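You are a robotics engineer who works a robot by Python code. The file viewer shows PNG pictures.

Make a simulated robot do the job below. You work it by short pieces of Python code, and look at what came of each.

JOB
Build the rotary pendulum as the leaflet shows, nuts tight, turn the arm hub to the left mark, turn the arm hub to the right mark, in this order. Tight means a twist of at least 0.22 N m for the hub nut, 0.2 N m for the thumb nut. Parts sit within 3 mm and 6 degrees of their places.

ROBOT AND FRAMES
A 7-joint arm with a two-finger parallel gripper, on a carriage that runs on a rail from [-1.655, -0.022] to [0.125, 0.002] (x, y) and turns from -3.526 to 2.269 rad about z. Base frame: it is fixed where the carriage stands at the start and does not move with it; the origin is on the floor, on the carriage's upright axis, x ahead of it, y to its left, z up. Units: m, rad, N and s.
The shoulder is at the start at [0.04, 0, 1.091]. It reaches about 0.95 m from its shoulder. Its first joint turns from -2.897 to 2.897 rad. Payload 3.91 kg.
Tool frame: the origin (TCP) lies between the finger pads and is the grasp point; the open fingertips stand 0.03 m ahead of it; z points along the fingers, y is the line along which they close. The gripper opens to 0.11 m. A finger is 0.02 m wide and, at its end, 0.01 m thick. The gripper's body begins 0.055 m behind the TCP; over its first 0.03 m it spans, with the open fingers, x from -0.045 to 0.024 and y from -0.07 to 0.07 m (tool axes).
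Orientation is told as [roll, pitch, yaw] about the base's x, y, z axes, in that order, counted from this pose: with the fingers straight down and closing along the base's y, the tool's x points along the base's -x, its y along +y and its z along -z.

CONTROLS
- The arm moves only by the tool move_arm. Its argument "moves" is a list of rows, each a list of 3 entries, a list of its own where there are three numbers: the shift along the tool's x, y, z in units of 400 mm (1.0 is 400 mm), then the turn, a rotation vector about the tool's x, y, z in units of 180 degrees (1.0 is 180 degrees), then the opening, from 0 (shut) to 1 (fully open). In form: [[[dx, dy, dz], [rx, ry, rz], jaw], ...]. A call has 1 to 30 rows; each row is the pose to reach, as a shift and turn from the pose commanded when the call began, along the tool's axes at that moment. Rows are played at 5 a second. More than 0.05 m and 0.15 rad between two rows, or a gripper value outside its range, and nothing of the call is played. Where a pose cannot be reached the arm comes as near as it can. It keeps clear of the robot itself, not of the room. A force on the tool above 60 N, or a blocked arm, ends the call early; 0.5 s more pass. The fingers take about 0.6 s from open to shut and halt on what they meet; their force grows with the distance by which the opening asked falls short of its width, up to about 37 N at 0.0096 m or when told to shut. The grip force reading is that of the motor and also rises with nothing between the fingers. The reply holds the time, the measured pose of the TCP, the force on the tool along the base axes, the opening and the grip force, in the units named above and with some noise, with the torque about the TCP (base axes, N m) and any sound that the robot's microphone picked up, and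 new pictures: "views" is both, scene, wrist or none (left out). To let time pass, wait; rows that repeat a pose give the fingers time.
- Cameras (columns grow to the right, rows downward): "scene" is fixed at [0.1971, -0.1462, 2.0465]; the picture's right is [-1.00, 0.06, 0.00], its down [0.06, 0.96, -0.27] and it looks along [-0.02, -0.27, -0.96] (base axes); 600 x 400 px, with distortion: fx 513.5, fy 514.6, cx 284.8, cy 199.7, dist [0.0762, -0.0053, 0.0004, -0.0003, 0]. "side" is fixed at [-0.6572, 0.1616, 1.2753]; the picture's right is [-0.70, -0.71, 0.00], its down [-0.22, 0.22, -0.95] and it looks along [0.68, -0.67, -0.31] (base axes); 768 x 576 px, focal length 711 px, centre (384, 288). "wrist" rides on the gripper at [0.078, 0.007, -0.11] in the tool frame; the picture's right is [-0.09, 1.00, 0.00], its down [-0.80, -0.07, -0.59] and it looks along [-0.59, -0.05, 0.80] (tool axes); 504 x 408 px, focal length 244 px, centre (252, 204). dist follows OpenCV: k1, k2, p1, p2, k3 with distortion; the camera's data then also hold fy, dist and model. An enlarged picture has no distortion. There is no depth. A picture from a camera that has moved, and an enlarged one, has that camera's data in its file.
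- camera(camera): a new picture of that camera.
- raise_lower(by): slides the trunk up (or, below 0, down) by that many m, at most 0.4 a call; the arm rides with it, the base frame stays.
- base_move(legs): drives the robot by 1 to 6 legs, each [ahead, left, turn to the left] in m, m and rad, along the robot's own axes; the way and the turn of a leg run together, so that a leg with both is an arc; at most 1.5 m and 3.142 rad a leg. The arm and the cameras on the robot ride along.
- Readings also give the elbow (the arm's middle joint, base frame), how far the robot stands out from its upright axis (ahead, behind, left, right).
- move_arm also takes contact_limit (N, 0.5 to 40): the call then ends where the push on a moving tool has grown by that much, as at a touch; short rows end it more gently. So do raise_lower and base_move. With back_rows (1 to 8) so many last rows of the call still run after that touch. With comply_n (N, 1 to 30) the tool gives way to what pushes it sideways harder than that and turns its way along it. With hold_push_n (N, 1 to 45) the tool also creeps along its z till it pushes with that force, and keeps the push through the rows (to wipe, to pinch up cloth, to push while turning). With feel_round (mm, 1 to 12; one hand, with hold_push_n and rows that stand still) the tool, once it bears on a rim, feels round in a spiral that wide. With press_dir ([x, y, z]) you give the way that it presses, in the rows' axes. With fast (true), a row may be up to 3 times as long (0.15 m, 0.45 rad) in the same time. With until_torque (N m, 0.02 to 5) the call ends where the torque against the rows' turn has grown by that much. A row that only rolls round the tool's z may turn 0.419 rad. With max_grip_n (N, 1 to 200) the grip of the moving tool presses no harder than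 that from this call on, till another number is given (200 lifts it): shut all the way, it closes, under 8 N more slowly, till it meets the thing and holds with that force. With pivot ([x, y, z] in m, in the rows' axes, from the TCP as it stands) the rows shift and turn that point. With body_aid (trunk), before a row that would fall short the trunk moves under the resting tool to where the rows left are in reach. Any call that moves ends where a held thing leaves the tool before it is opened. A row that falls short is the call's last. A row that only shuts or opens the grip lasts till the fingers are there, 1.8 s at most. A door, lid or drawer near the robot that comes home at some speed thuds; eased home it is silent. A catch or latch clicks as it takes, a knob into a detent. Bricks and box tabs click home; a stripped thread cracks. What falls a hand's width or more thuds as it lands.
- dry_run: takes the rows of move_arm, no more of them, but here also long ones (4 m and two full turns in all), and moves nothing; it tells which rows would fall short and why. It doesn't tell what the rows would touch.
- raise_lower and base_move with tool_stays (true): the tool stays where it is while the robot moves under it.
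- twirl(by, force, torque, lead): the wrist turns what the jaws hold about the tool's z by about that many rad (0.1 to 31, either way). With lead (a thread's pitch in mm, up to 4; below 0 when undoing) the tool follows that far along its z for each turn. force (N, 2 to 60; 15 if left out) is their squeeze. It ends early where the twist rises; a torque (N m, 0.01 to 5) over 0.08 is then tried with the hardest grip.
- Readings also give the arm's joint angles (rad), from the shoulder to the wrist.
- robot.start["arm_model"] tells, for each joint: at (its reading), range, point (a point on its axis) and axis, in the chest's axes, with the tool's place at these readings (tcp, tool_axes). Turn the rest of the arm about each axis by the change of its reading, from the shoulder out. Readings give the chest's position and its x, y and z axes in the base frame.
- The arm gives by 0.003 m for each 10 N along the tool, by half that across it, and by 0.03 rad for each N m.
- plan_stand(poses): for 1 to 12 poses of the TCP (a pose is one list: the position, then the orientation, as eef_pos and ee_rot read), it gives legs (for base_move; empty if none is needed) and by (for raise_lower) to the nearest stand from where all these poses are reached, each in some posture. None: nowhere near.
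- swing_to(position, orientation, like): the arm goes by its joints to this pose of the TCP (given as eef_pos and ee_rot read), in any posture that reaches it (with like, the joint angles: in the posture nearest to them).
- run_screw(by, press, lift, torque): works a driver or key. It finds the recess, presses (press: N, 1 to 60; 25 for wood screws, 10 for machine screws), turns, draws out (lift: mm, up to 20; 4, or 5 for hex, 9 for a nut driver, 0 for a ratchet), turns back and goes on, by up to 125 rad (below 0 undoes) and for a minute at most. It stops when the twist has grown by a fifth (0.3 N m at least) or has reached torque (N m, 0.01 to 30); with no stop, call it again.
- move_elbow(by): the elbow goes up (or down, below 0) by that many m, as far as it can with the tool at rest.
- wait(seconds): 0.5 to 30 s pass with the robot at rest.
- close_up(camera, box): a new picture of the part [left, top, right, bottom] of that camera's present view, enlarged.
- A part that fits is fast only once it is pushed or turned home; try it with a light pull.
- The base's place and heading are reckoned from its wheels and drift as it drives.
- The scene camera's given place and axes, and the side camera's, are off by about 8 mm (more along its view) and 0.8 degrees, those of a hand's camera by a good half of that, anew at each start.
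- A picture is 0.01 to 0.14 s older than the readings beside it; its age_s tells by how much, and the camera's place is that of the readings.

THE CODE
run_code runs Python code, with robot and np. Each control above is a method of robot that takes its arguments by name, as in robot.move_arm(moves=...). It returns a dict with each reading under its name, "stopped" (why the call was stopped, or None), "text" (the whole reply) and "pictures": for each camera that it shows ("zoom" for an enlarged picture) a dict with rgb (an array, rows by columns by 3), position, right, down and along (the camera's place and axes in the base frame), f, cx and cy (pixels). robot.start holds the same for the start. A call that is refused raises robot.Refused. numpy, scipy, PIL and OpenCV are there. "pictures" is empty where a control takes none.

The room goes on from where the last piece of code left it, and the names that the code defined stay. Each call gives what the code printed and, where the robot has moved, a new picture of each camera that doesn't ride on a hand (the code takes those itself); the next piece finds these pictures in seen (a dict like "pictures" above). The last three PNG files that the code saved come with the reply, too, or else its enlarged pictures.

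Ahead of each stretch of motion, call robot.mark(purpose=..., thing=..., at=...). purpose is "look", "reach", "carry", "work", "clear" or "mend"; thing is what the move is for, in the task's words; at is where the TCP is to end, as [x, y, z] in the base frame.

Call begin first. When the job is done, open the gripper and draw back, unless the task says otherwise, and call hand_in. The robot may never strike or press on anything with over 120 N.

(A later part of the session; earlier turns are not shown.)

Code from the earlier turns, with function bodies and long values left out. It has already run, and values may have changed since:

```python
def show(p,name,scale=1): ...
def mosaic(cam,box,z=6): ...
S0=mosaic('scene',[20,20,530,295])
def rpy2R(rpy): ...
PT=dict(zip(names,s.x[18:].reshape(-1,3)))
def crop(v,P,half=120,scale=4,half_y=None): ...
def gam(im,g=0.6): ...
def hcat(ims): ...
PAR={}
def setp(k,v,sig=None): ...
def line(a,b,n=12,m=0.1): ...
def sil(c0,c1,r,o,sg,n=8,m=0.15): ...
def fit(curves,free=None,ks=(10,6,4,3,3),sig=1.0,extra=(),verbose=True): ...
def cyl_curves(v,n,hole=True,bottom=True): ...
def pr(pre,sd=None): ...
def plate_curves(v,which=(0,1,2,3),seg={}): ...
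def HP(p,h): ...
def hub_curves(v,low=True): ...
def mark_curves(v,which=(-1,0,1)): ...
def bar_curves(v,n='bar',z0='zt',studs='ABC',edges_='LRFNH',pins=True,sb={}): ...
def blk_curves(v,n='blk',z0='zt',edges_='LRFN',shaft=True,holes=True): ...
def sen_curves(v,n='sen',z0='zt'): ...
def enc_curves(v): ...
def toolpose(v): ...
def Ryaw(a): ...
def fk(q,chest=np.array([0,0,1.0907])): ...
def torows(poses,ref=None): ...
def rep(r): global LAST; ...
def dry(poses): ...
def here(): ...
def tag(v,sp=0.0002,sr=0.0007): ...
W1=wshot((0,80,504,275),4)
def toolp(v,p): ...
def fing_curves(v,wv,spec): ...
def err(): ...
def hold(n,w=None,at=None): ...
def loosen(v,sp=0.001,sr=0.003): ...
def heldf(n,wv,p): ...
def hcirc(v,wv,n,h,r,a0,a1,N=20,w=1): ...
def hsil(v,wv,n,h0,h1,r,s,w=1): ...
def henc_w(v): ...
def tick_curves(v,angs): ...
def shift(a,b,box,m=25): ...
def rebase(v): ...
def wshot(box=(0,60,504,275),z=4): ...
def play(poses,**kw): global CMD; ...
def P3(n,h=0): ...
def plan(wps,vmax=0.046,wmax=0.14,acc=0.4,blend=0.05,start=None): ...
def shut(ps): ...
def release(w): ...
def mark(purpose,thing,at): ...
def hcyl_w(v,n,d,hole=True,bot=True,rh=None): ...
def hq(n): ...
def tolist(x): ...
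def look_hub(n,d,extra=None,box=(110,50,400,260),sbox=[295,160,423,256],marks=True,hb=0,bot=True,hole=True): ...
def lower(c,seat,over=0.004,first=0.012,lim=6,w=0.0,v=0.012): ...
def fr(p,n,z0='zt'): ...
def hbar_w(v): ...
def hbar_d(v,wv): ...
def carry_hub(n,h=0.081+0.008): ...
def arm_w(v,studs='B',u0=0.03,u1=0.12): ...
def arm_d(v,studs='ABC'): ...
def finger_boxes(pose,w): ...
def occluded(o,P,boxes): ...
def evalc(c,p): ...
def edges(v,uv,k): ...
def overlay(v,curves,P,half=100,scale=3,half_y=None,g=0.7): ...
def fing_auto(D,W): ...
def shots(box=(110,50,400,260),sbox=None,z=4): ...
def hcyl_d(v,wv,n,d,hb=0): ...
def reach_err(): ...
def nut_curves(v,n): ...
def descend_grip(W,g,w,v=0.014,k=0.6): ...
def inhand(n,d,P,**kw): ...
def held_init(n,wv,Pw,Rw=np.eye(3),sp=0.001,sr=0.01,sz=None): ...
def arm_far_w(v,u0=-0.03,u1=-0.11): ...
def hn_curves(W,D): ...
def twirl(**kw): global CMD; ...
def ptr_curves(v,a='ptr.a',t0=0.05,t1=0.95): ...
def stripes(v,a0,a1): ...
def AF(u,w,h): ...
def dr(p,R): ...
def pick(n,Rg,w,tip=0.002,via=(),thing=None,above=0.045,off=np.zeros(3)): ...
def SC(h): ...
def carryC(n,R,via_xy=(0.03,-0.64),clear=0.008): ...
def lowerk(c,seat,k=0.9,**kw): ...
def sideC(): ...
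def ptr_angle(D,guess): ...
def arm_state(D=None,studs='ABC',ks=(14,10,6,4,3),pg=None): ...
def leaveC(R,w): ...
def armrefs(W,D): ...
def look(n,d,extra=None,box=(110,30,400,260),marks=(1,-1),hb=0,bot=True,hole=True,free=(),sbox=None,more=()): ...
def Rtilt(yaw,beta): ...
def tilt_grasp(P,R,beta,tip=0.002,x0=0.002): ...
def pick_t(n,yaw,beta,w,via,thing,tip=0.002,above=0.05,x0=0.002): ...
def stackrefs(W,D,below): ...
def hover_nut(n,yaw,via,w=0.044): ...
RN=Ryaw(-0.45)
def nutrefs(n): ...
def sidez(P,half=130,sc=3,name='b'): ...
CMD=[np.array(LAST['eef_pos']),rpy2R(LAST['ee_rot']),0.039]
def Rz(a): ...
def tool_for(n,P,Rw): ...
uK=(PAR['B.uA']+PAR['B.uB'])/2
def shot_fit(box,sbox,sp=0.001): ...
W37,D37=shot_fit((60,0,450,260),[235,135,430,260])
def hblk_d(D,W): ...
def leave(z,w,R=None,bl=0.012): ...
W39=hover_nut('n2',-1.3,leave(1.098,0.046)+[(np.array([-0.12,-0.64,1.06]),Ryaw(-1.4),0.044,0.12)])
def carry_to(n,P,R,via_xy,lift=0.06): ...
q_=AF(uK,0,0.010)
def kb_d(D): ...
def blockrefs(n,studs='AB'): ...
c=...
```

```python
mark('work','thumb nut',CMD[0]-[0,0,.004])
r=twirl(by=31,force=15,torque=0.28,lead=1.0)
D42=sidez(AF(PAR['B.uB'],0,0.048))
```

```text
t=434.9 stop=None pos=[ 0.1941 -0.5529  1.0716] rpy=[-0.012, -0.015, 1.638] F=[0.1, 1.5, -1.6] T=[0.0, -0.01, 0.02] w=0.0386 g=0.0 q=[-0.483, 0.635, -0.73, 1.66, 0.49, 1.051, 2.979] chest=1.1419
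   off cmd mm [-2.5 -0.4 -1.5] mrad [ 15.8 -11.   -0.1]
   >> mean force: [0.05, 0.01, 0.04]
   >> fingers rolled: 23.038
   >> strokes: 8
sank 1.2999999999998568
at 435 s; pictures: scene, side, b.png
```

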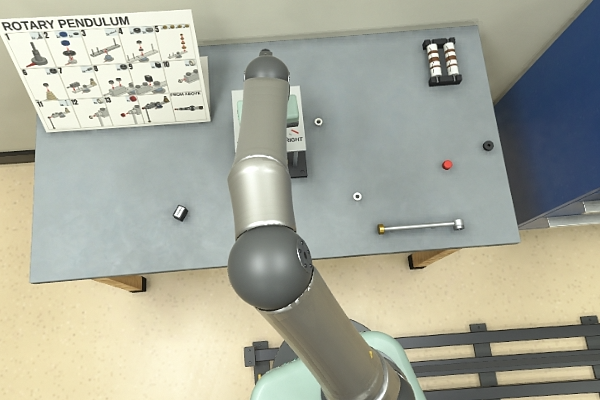

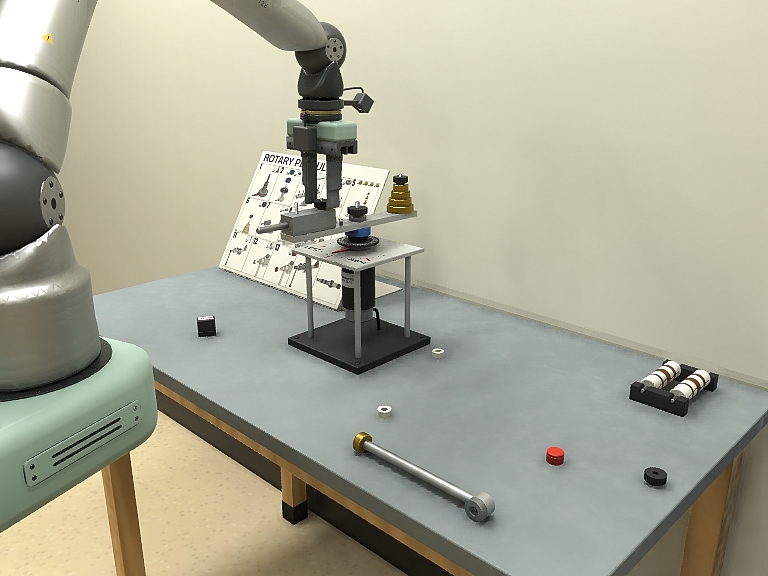

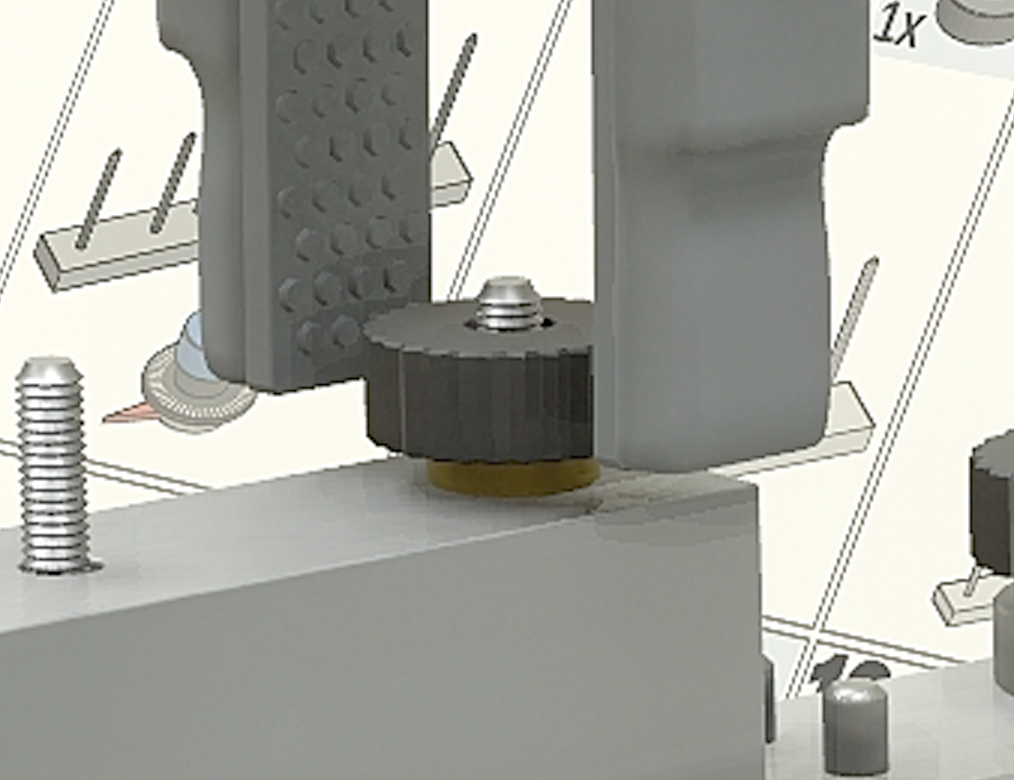

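```python
r=twirl(by=12,force=15,torque=0.28,lead=1.0)
def arm_state(studs='',ks=(14,10,6,4,3),pg=None):
    D=mosaic('side',[235,160,460,290]); D['occ']=finger_boxes(CMD,LAST['width'])
    C=arm_d(D,studs)+[(D,lambda p,o,s=s,n=n,i=i:sil(fr(p,'arm','arm.z')(p['B.uC'],0,.010+.012*i),fr(p,'arm','arm.z')(p['B.uC'],0,.022+.012*i),p[n+'.r'],o,s),.5) for s in (1,-1) for i,n in enumerate(('w1','w2','w3','w4'))]
    sd=fit(C,free=['arm.a'],ks=ks); pa=ptr_angle(D,pg or PAR['arm.a'])+0.0104
    print('arm-mark',PAR['arm.a']-PAR['st.a'],'ptr-mark',pa-PAR['st.a'],'arm-ptr',PAR['arm.a']-pa); show(overlay(D,C,HP(PAR,.05)+[0,.03,0],660,1.2,340),'b'); return D
D43=arm_state()
```

```text
t=466.1 stop=the twist at the wrist rose to the torque asked for pos=[ 0.1959 -0.553   1.0718] rpy=[-0.023, 0.002, 2.805] F=[0.5, 0.7, 0.4] T=[0.0, -0.02, 0.01] w=0.0393 g=0.0 q=[-0.309, 0.574, -0.469, 1.653, 0.311, 1.009, 1.95] chest=1.1419
   off cmd mm [-0.7 -0.5 -1.5] mrad [21.  -9.5  0. ]
   >> mean force: [0.09, -0.11, 0.13]
   >> fingers rolled: 2.094
   >> strokes: 4
   >> stopped: the twist at the wrist rose to the torque asked for
sank -0.19999999999997797
n 176 median |r| 1.07
arm-mark -0.04781843092364979 ptr-mark -0.0004478728360917117 arm-ptr -0.04737055808755808
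at 466 s; pictures: scene, side, b.png
```

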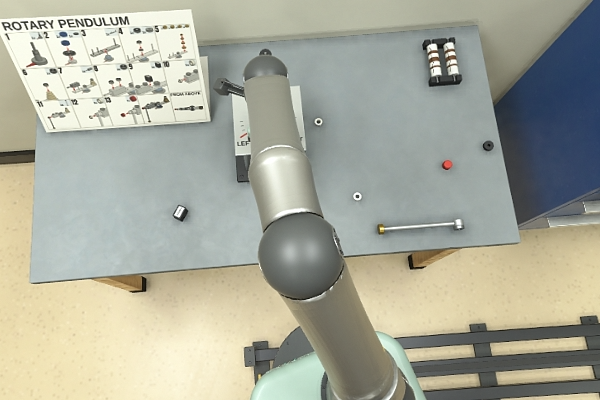

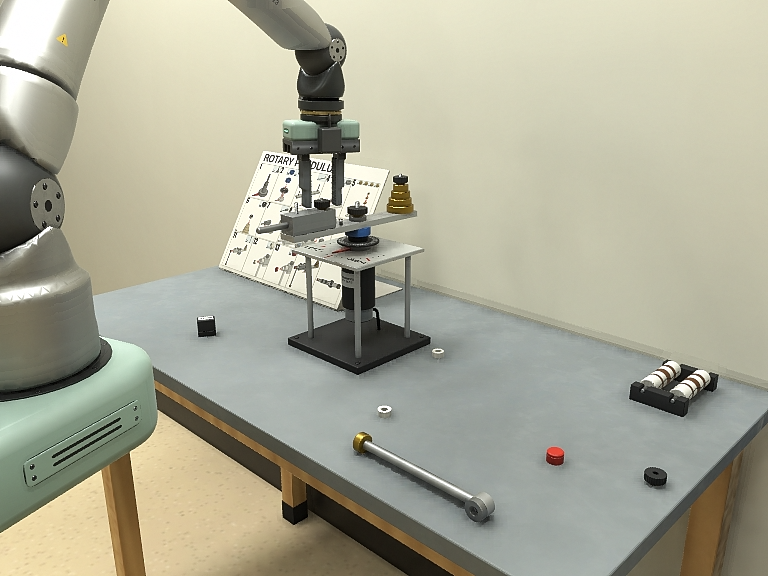

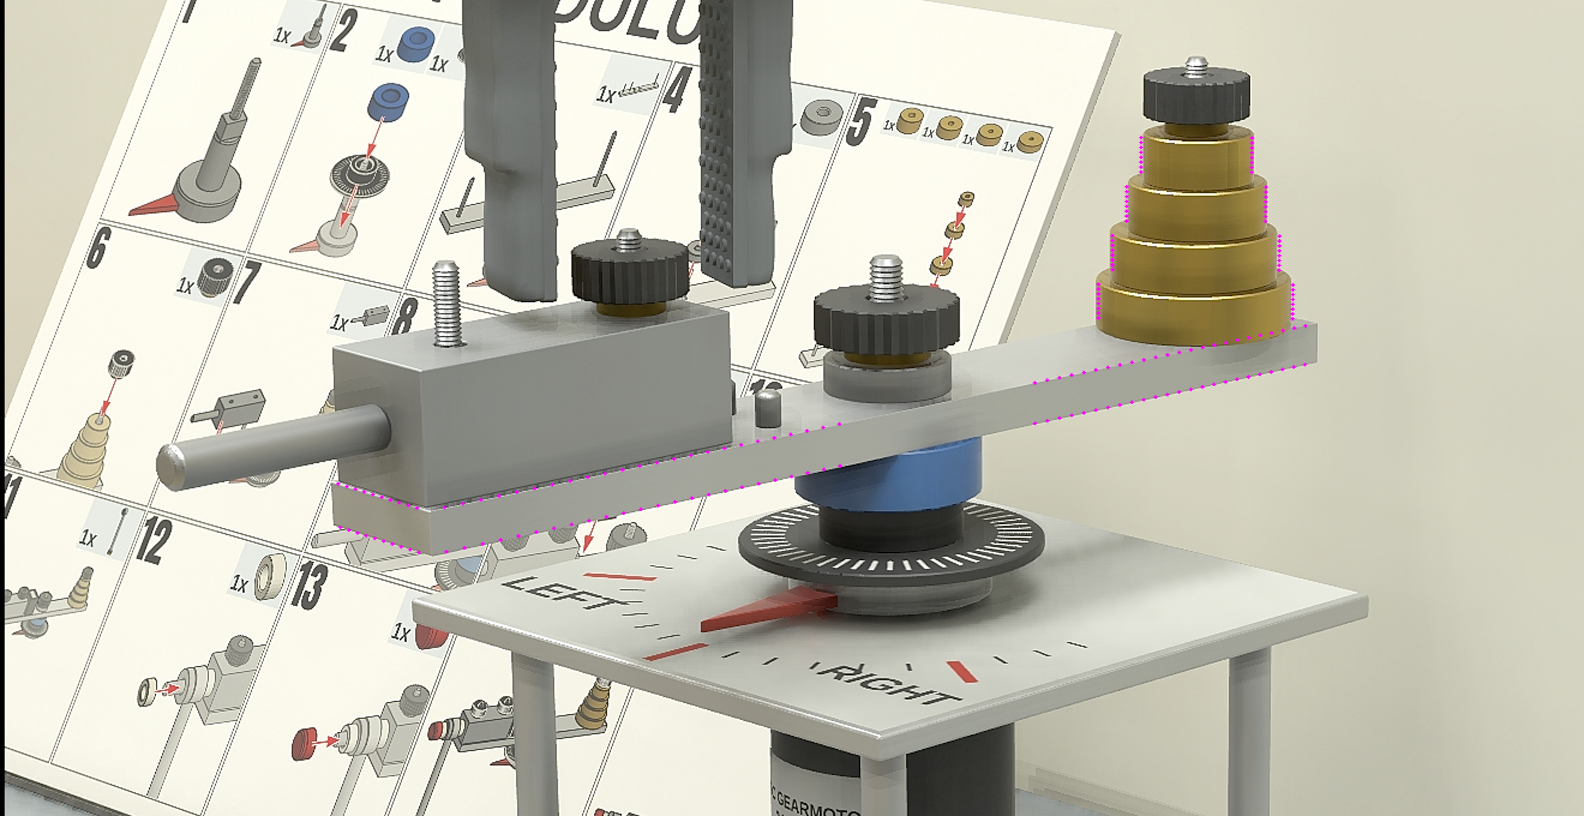

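```python
CMD=[np.array(LAST['eef_pos'])+[0,0,0.001],rpy2R(LAST['ee_rot']),0.039]
W44=hover_nut('n3',-1.7,leave(1.10,0.042)+[(np.array([-0.24,-0.57,1.05]),Ryaw(-2.0),0.044,0.12)])
```

```text
22 every row is in reach
t=470.9 stop=None pos=[-0.368  -0.5885  0.8352] rpy=[0.0, -0.001, -1.702] F=[0.0, -0.1, -0.4] T=[-0.01, 0.0, 0.0] w=0.0435 g=0.0 q=[0.906, 1.272, -0.11, 0.925, 0.131, 0.949, -0.571] chest=1.1419
   off cmd mm [0.5 1.4 0.3] mrad [-1.   0.1 -2. ]
   >> joints allow a turn about the tool's z of: [3.84, -2.793]
n 131 median |r| 0.4
V37_ {'e0': (-2.03, 2.52), 'e1': (-0.47, 1.89), 'e2': (-0.99, 2.25), 'e3': (0.82, 0.32), 'e4': (0.56, 0.43), 'e5': (0.97, 0.25)}
[0.793  0.3492 1.1212]
at 471 s; pictures: scene, side, a.png
```

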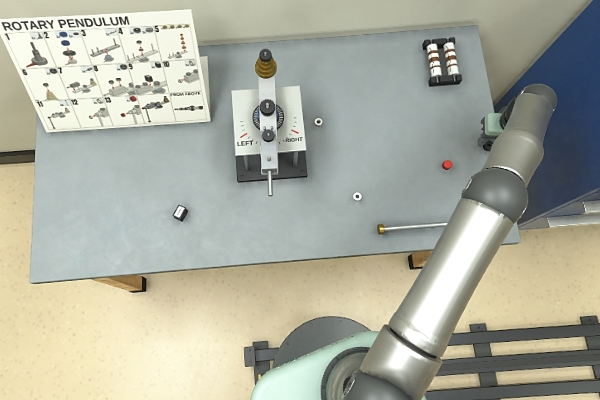

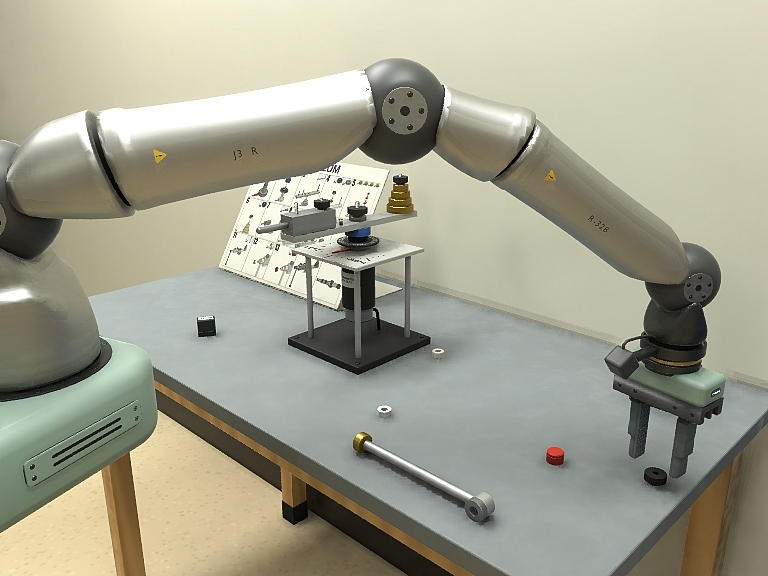

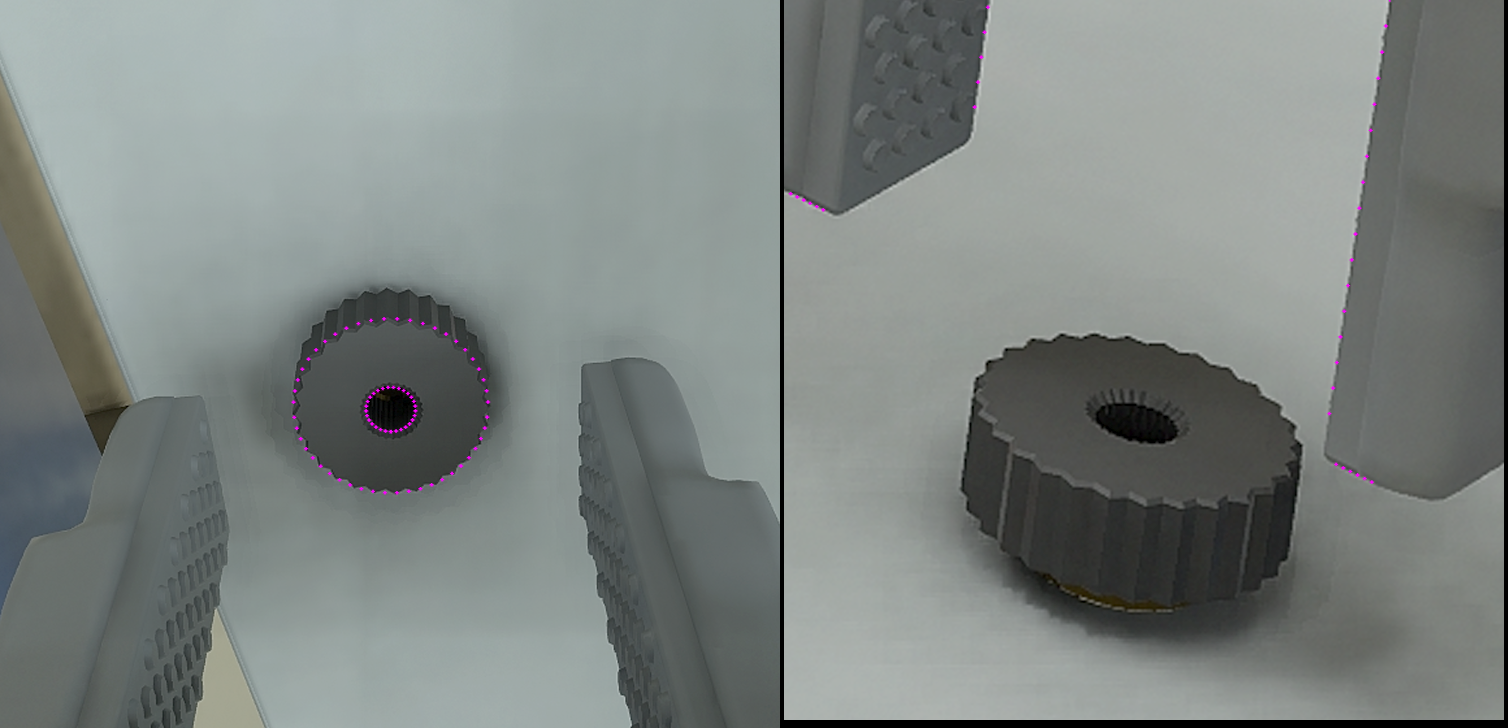

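```python
r=descend_grip(W44,P3('n3',0.0338),0.040,k=0.7)
W45,C45=inhand('Hn3','n',P3('n3'),bot=False)
PAR['Hn3.t2']=0.034; 
mark('carry','thumb nut',AF(PAR['B.uA'],0,0.044)-RN@hq('Hn3'))
r=carry_to('Hn3',AF(PAR['B.uA'],0,PAR['B.hA']+0.007),RN,(-0.12,-0.53))
W46,D46,C46,c,R=look('Hn3','n',extra=blockrefs('Hn3','A'),box=(40,0,450,260),sbox=[235,150,430,260],free=('arm.a','kb.'),marks=(1,),hb=0.0045,bot=False); pr('arm.'); pr('kb.'); print((c-AF(PAR['B.uA'],0,PAR['B.hA']))*1e3)
```

```text
t=472.5 stop=None pos=[-0.3698 -0.5883  0.813 ] rpy=[0.0, -0.001, -1.702] F=[-0.3, 0.4, 0.3] T=[0.0, -0.01, -0.01] w=0.0244 g=36.9 q=[0.909, 1.323, -0.108, 0.883, 0.131, 0.941, -0.569] chest=1.1419
   off cmd mm [-0.7  1.8 -0.9] mrad [-1.   0.1 -2. ]
   >> mean force: [0.06, -0.2, -0.05]
   >> joints allow a turn about the tool's z of: [3.84, -2.793]
n 77 median |r| 0.54
Hn3 {'.t0': (0.75, 0.56), '.r0': (-1.08, 5.03), '.t1': (0.21, 0.05), '.r1': (0.37, 5.62), '.t2': (33.8, 0.89), '.r2': (0.0, 5.75)}
22 every row is in reach
t=477.3 stop=None pos=[ 0.1989 -0.5025  1.0925] rpy=[-0.007, 0.004, -0.453] F=[1.1, -0.1, -0.7] T=[-0.03, 0.02, -0.02] w=0.0244 g=36.7 q=[0.243, 0.403, 0.316, 1.822, -0.159, 0.937, -0.663] chest=1.1419
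   off cmd mm [ 0.5  0.8 -2.2] mrad [-4.6  6.7 -3. ]
   >> joints allow a turn about the tool's z of: [4.712, -3.142]
n 543 median |r| 0.63
n 533 median |r| 0.5
Hn3 {'.t0': (0.52, 0.33), '.r0': (-1.36, 4.9), '.t1': (0.21, 0.05), '.r1': (-0.73, 5.38), '.t2': (34.22, 0.5), '.r2': (-0.0, 5.75)}
V39_ {'e0': -4.23, 'e1': 1.47, 'e2': 1.47, 'e3': -0.13, 'e4': 0.46, 'e5': -2.16}
part at [ 0.1977 -0.5029  1.0583] axis [0.0002 0.0033 1.    ] tool-cmd [-0.2276  0.0942 -2.0896]
arm. {'x': 193.68, 'y': -627.52, 'a': 1542.44, 'z': 996.22}
kb. {'x': 196.36, 'y': -528.3, 'a': 1547.8, 'z': 1006.35}
[ 0.5103 -0.1718  4.6861]
at 477 s; pictures: scene, side, b.png, a.png
```

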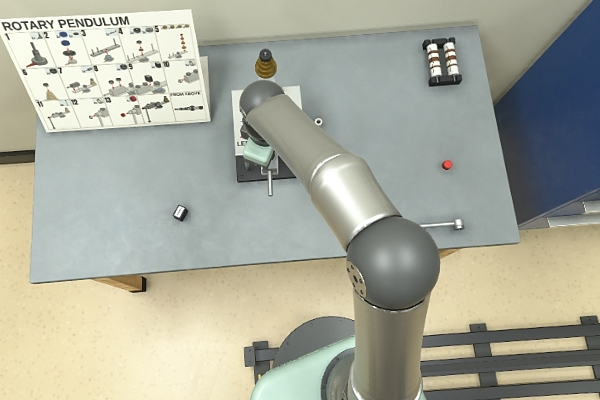

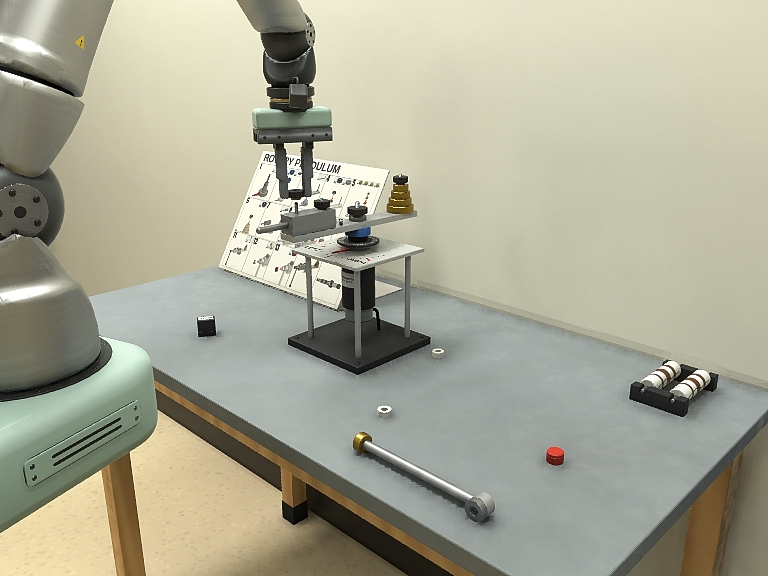

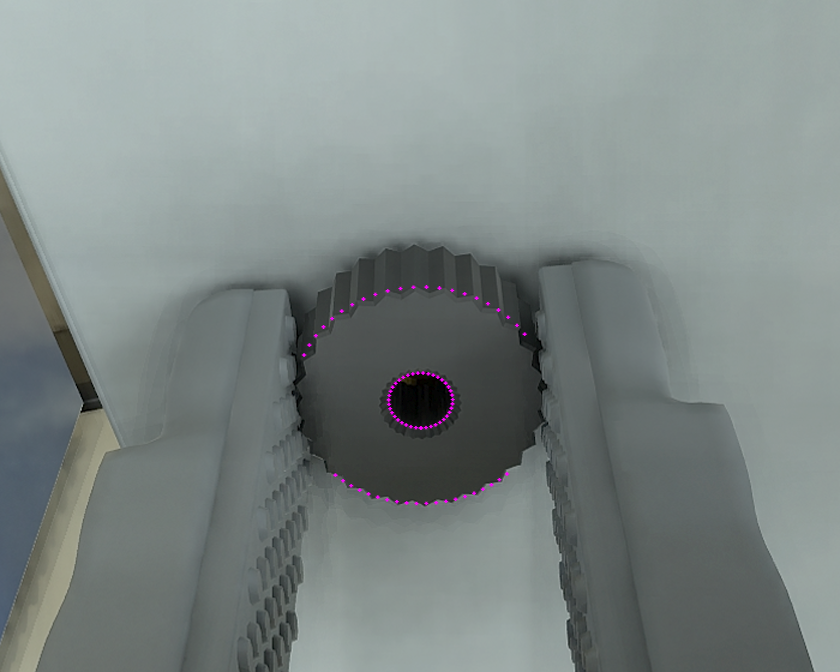

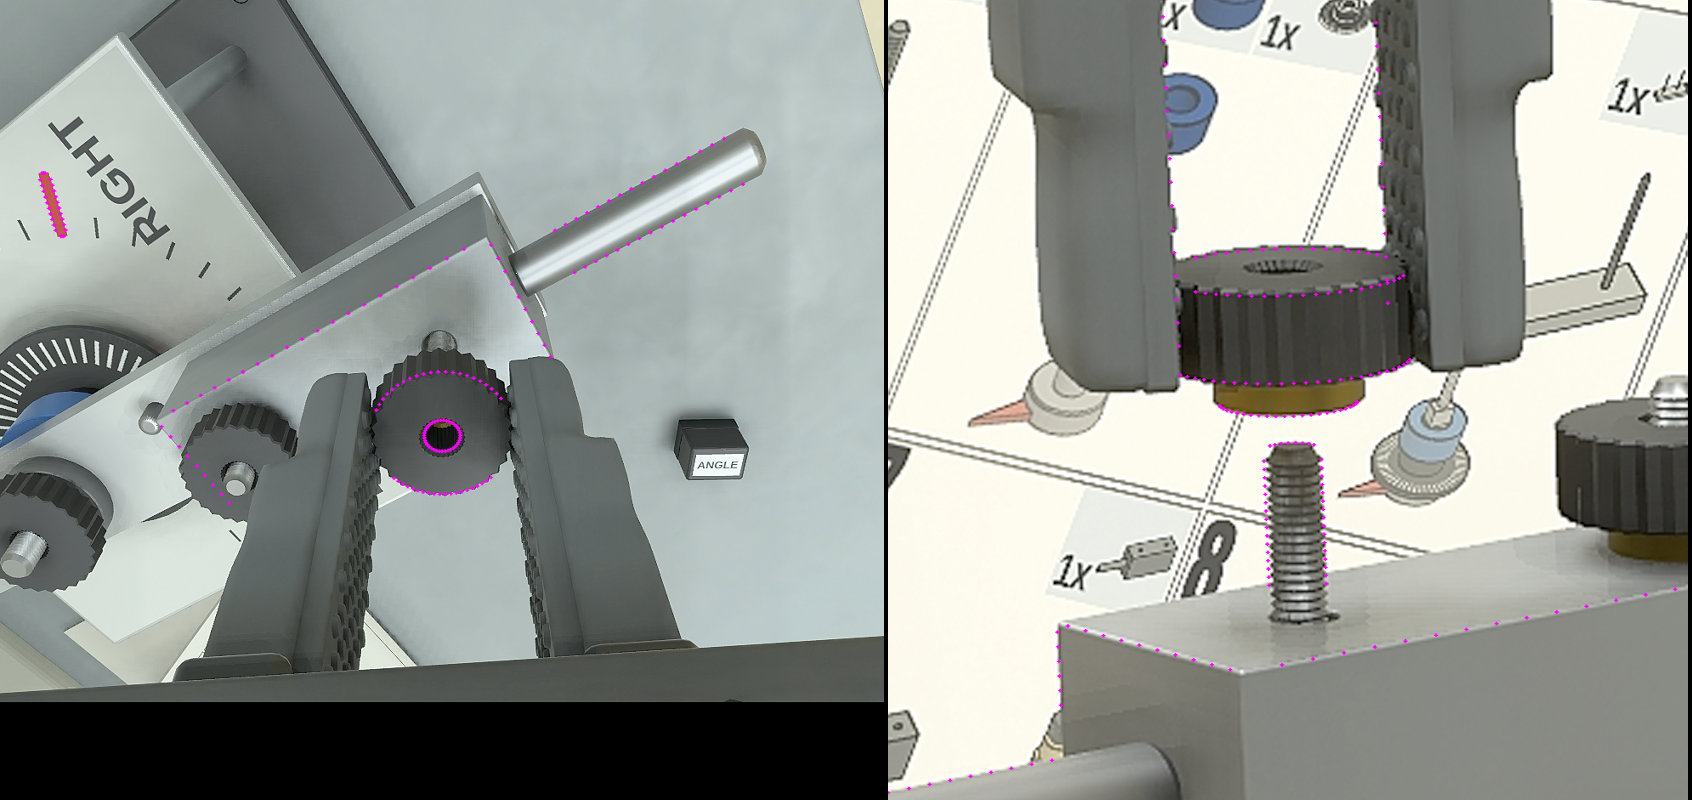

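```python
z0=CMD[0][2]; seat=AF(PAR['B.uA'],0,0.040)
r=lowerk(c,seat,k=0.8,first=0.003,lim=4,v=0.004,over=0.001)
short=CMD[0][2]-z0-(seat-c)[2]; assert 0.002<short<0.0065 and r['stopped']
mark('work','thumb nut',CMD[0]-[0,0,.004])
r=twirl(by=31,force=15,torque=0.28,lead=1.0)
D47=sidez(AF(PAR['B.uA'],0,0.048))
```

```text
t=479.3 stop=stopped in row 7: the force on the tool changed by as much as was asked; the commanded pose now lies on the row's line, as far along as the tool got pos=[ 0.1978 -0.5026  1.0729] rpy=[-0.007, 0.004, -0.453] F=[-0.6, -0.5, 0.5] T=[0.01, -0.03, 0.0] w=0.0244 g=36.8 q=[0.239, 0.428, 0.309, 1.843, -0.168, 0.894, -0.656] chest=1.1419
   off cmd mm [-0.2  0.6 -2.2] mrad [-4.6  6.7 -3. ]
   >> joints allow a turn about the tool's z of: [4.712, -3.142]
   >> stopped in row 7: the force on the tool changed by as much as was asked; the commanded pose now lies on the row's line, as far along as the tool got
short of seat by mm 2.54
t=537.4 stop=None pos=[ 0.1969 -0.5012  1.0705] rpy=[-0.011, -0.01, 1.461] F=[-0.2, 0.1, -0.3] T=[-0.01, 0.0, -0.01] w=0.039 g=0.1 q=[-0.775, 0.658, -1.054, 1.845, 0.675, 1.051, 3.009] chest=1.1412
   off cmd mm [-1.1  2.  -2.2] mrad [  8.7 -12.   -0.1]
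   >> mean force: [-0.01, -0.16, -0.03]
   >> fingers rolled: 20.071
   >> strokes: 7
sank 2.3999999999999577
at 537 s; pictures: scene, side, b.png
```

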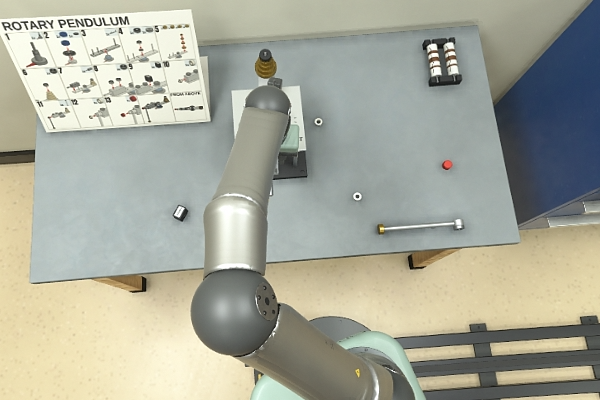

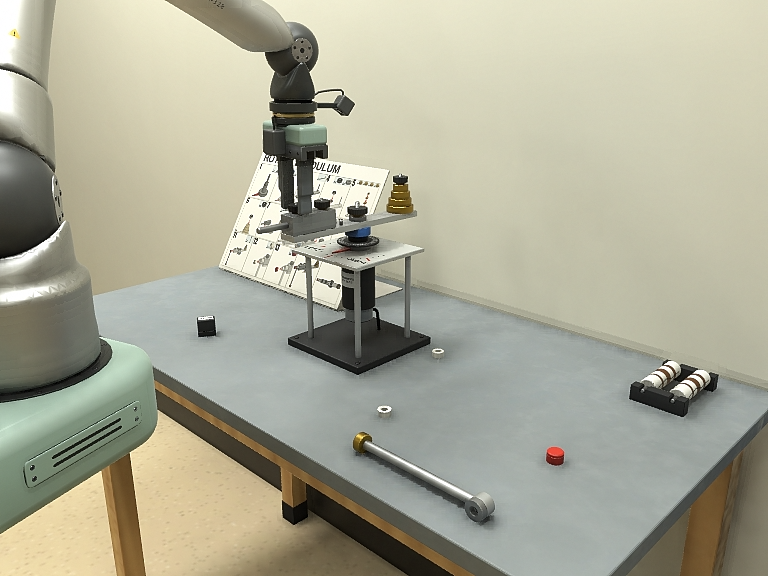

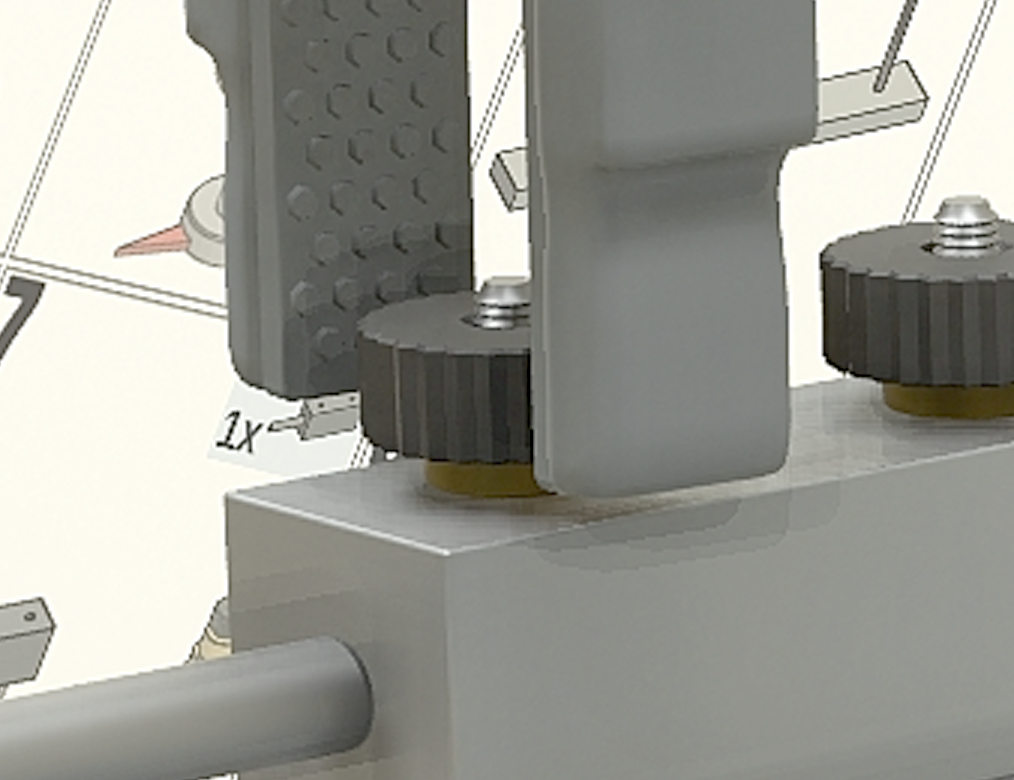

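```python
r=twirl(by=12,force=15,torque=0.28,lead=1.0)
D48=arm_state()
show(hcat([gam(crop(S0,(760,345),45,8)['rgb'],.8),gam(crop(S0,(815,268),30,12)['rgb'],.8)]),'a')
show(hcat([gam(crop(W1,PT['sens']-[0,0,.02],150,2.4)['rgb'],.5),gam(crop(W37,PT['sens']-[0,0,.02],120,3)['rgb'],.5)]),'c')
```

```text
t=576.7 stop=the twist at the wrist rose to the torque asked for pos=[ 0.1965 -0.5038  1.0684] rpy=[-0.008, 0.0, 2.603] F=[0.7, -0.1, 0.6] T=[-0.01, -0.02, 0.0] w=0.0388 g=0.0 q=[-0.548, 0.511, -0.702, 1.841, 0.408, 0.944, 2.082] chest=1.1412
   off cmd mm [-1.5 -0.6 -2.2] mrad [ 6.9 -4.1 -0. ]
   >> mean force: [-0.28, 0.12, 0.18]
   >> fingers rolled: 5.009
   >> strokes: 5
   >> stopped: the twist at the wrist rose to the torque asked for
sank 2.0999999999999908
n 176 median |r| 0.93
arm-mark -0.04141787666144525 ptr-mark 0.009049172908928371 arm-ptr -0.05046704957037362
at 577 s; pictures: scene, side, b.png, a.png, c.png
```

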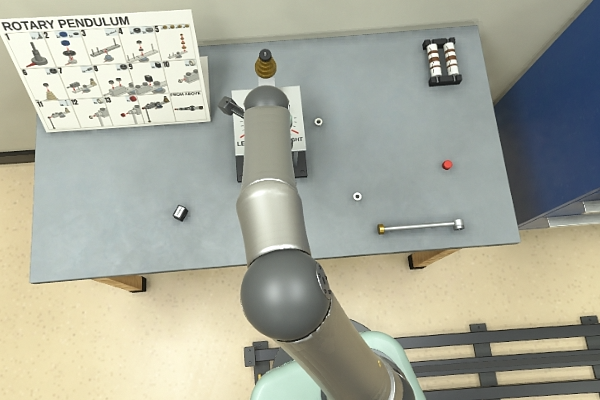

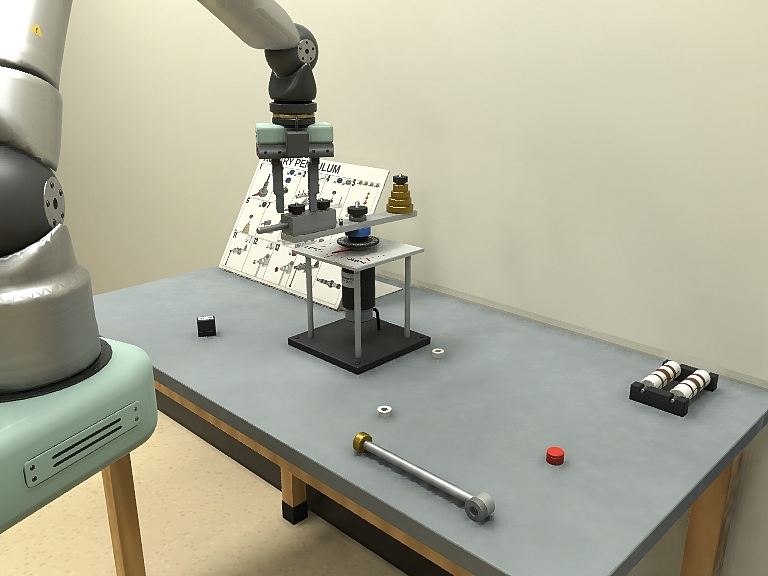

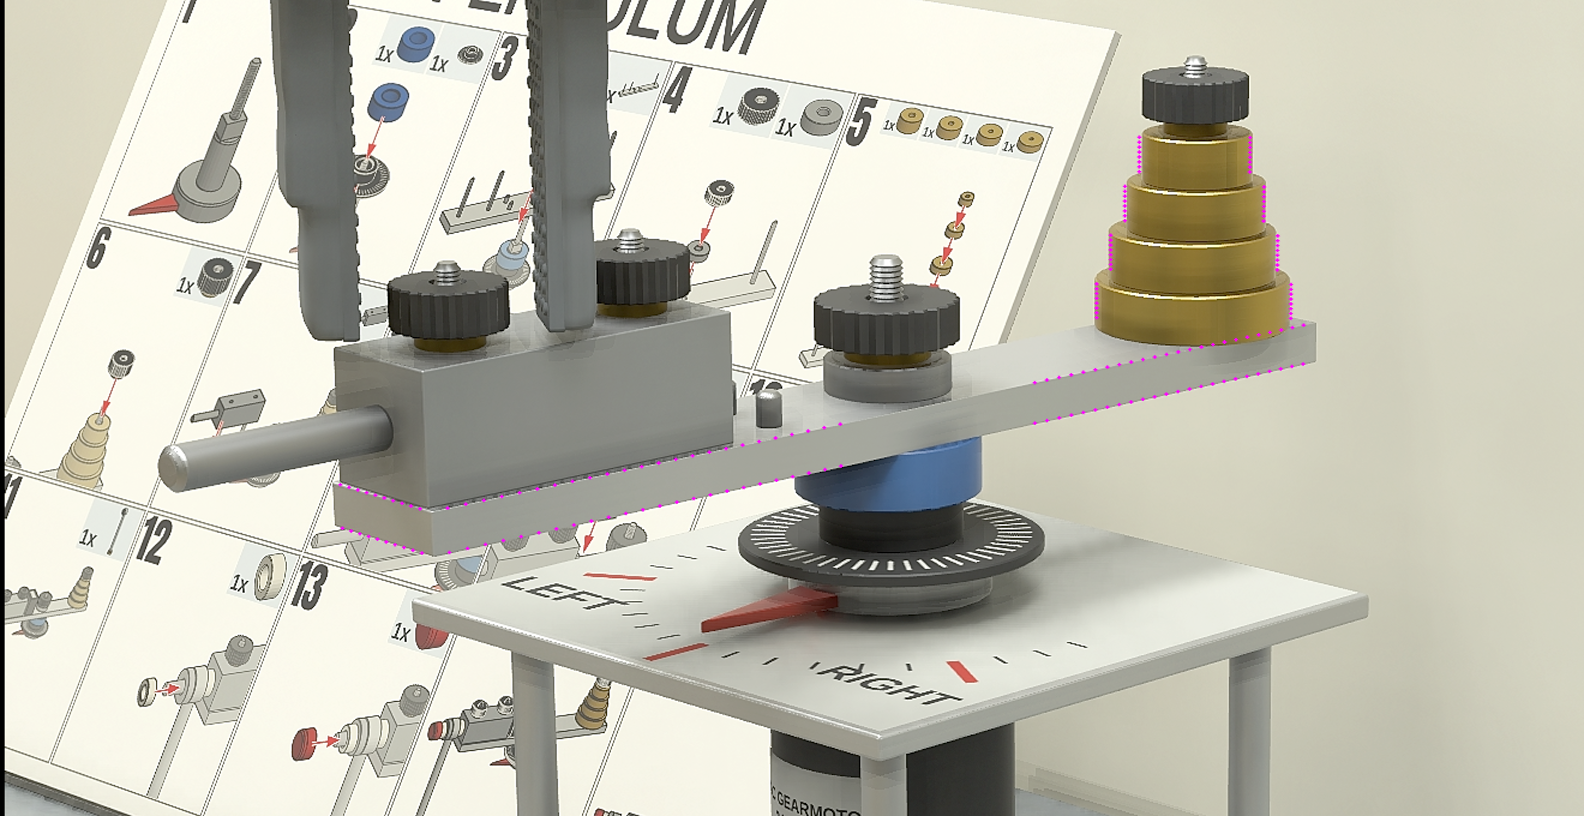

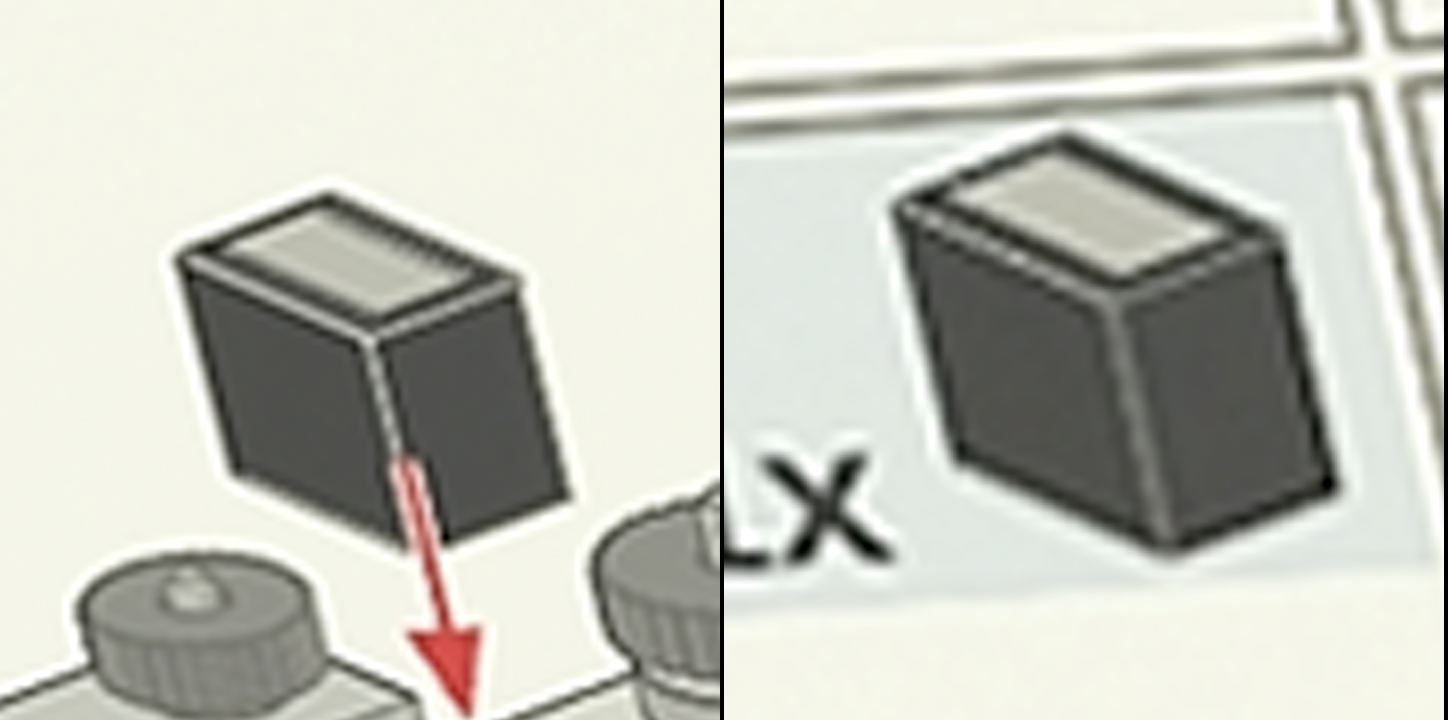

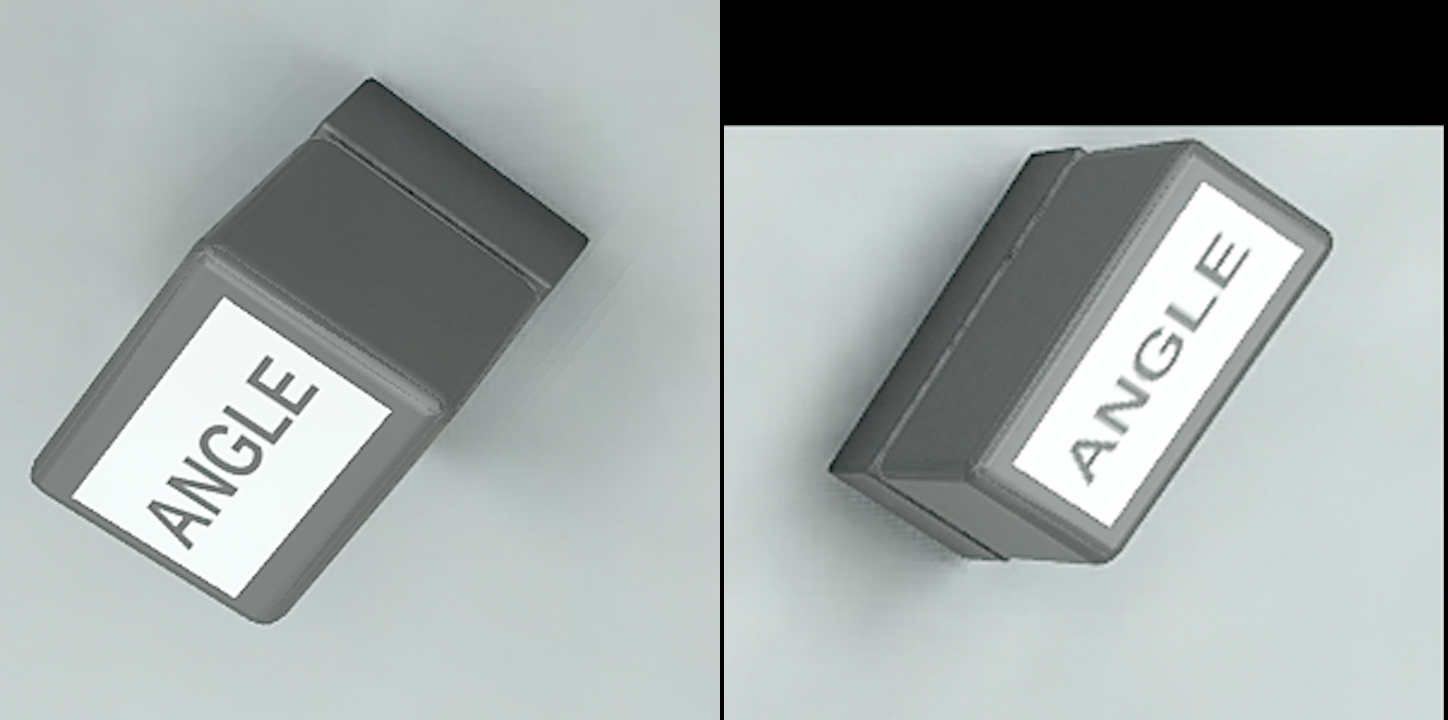

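```python
CMD=[np.array(LAST['eef_pos'])+[0,0,0.001],rpy2R(LAST['ee_rot']),0.039]
pr('sen.'); pr('SE.')
ys=PAR['sen.a']-np.pi/2; Rg=Ryaw(ys); print(Rg[:,1],ys+2*np.pi)
g=P3('sen',0.03+0.012)
ps_=shut(plan(leave(1.10,0.044)+[(np.array([0.40,-0.465,1.08]),Rg,0.05,0.09),(g+[0,0,0.06],Rg,0.052,0.025),(g,Rg,0.052,0,0.018)]))
dry(ps_); mark('reach','angle sensor',g); r=play(ps_)
W49=wshot((170,90,340,240),5); W49['occ']=finger_boxes(CMD,W49['w'])
held_init('Hsen',W49,P3('sen'),Rz(PAR['sen.a']),sp=0.002,sr=0.006)
C49=sen_curves(W49,('Hsen',W49)); sd=fit(C49,free=lambda k:k.startswith('Hsen'),ks=(24,16,8,5,3)); pr('Hsen',sd)
show(overlay(W49,C49,P3('sen',.02),350,1.2,300),'a')
```

```text
sen. {'a': -2089.37, 'x': 425.76, 'y': -462.31}
SE. {'h': 31.96, 'l': 13.04, 'w': 7.03}
[-0.4956 -0.8685  0.    ] 2.62302279990903
18 rows: every row is in reach
t=581.0 stop=None pos=[ 0.4247 -0.4616  0.8226] rpy=[-0.003, -0.001, 2.629] F=[0.1, -0.6, -0.6] T=[0.01, -0.04, 0.01] w=0.0309 g=37.3 q=[-0.709, 1.072, -0.421, 1.55, 0.628, 0.66, 2.37] chest=1.1412
   off cmd mm [-1.1  0.7 -0.3] mrad [ 3.1 -0.6  6. ]
   >> mean force: [0.09, -0.41, -0.19]
   >> joints allow a turn about the tool's z of: [0.873, -6.283]
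n 40 median |r| 0.09
Hsen {'.t0': (1.27, 0.24), '.r0': (-2.91, 1.77), '.t1': (0.22, 0.05), '.r1': (0.02, 4.63), '.t2': (42.93, 0.23), '.r2': (4.99, 3.51)}
at 581 s; pictures: scene, side, a.png
```

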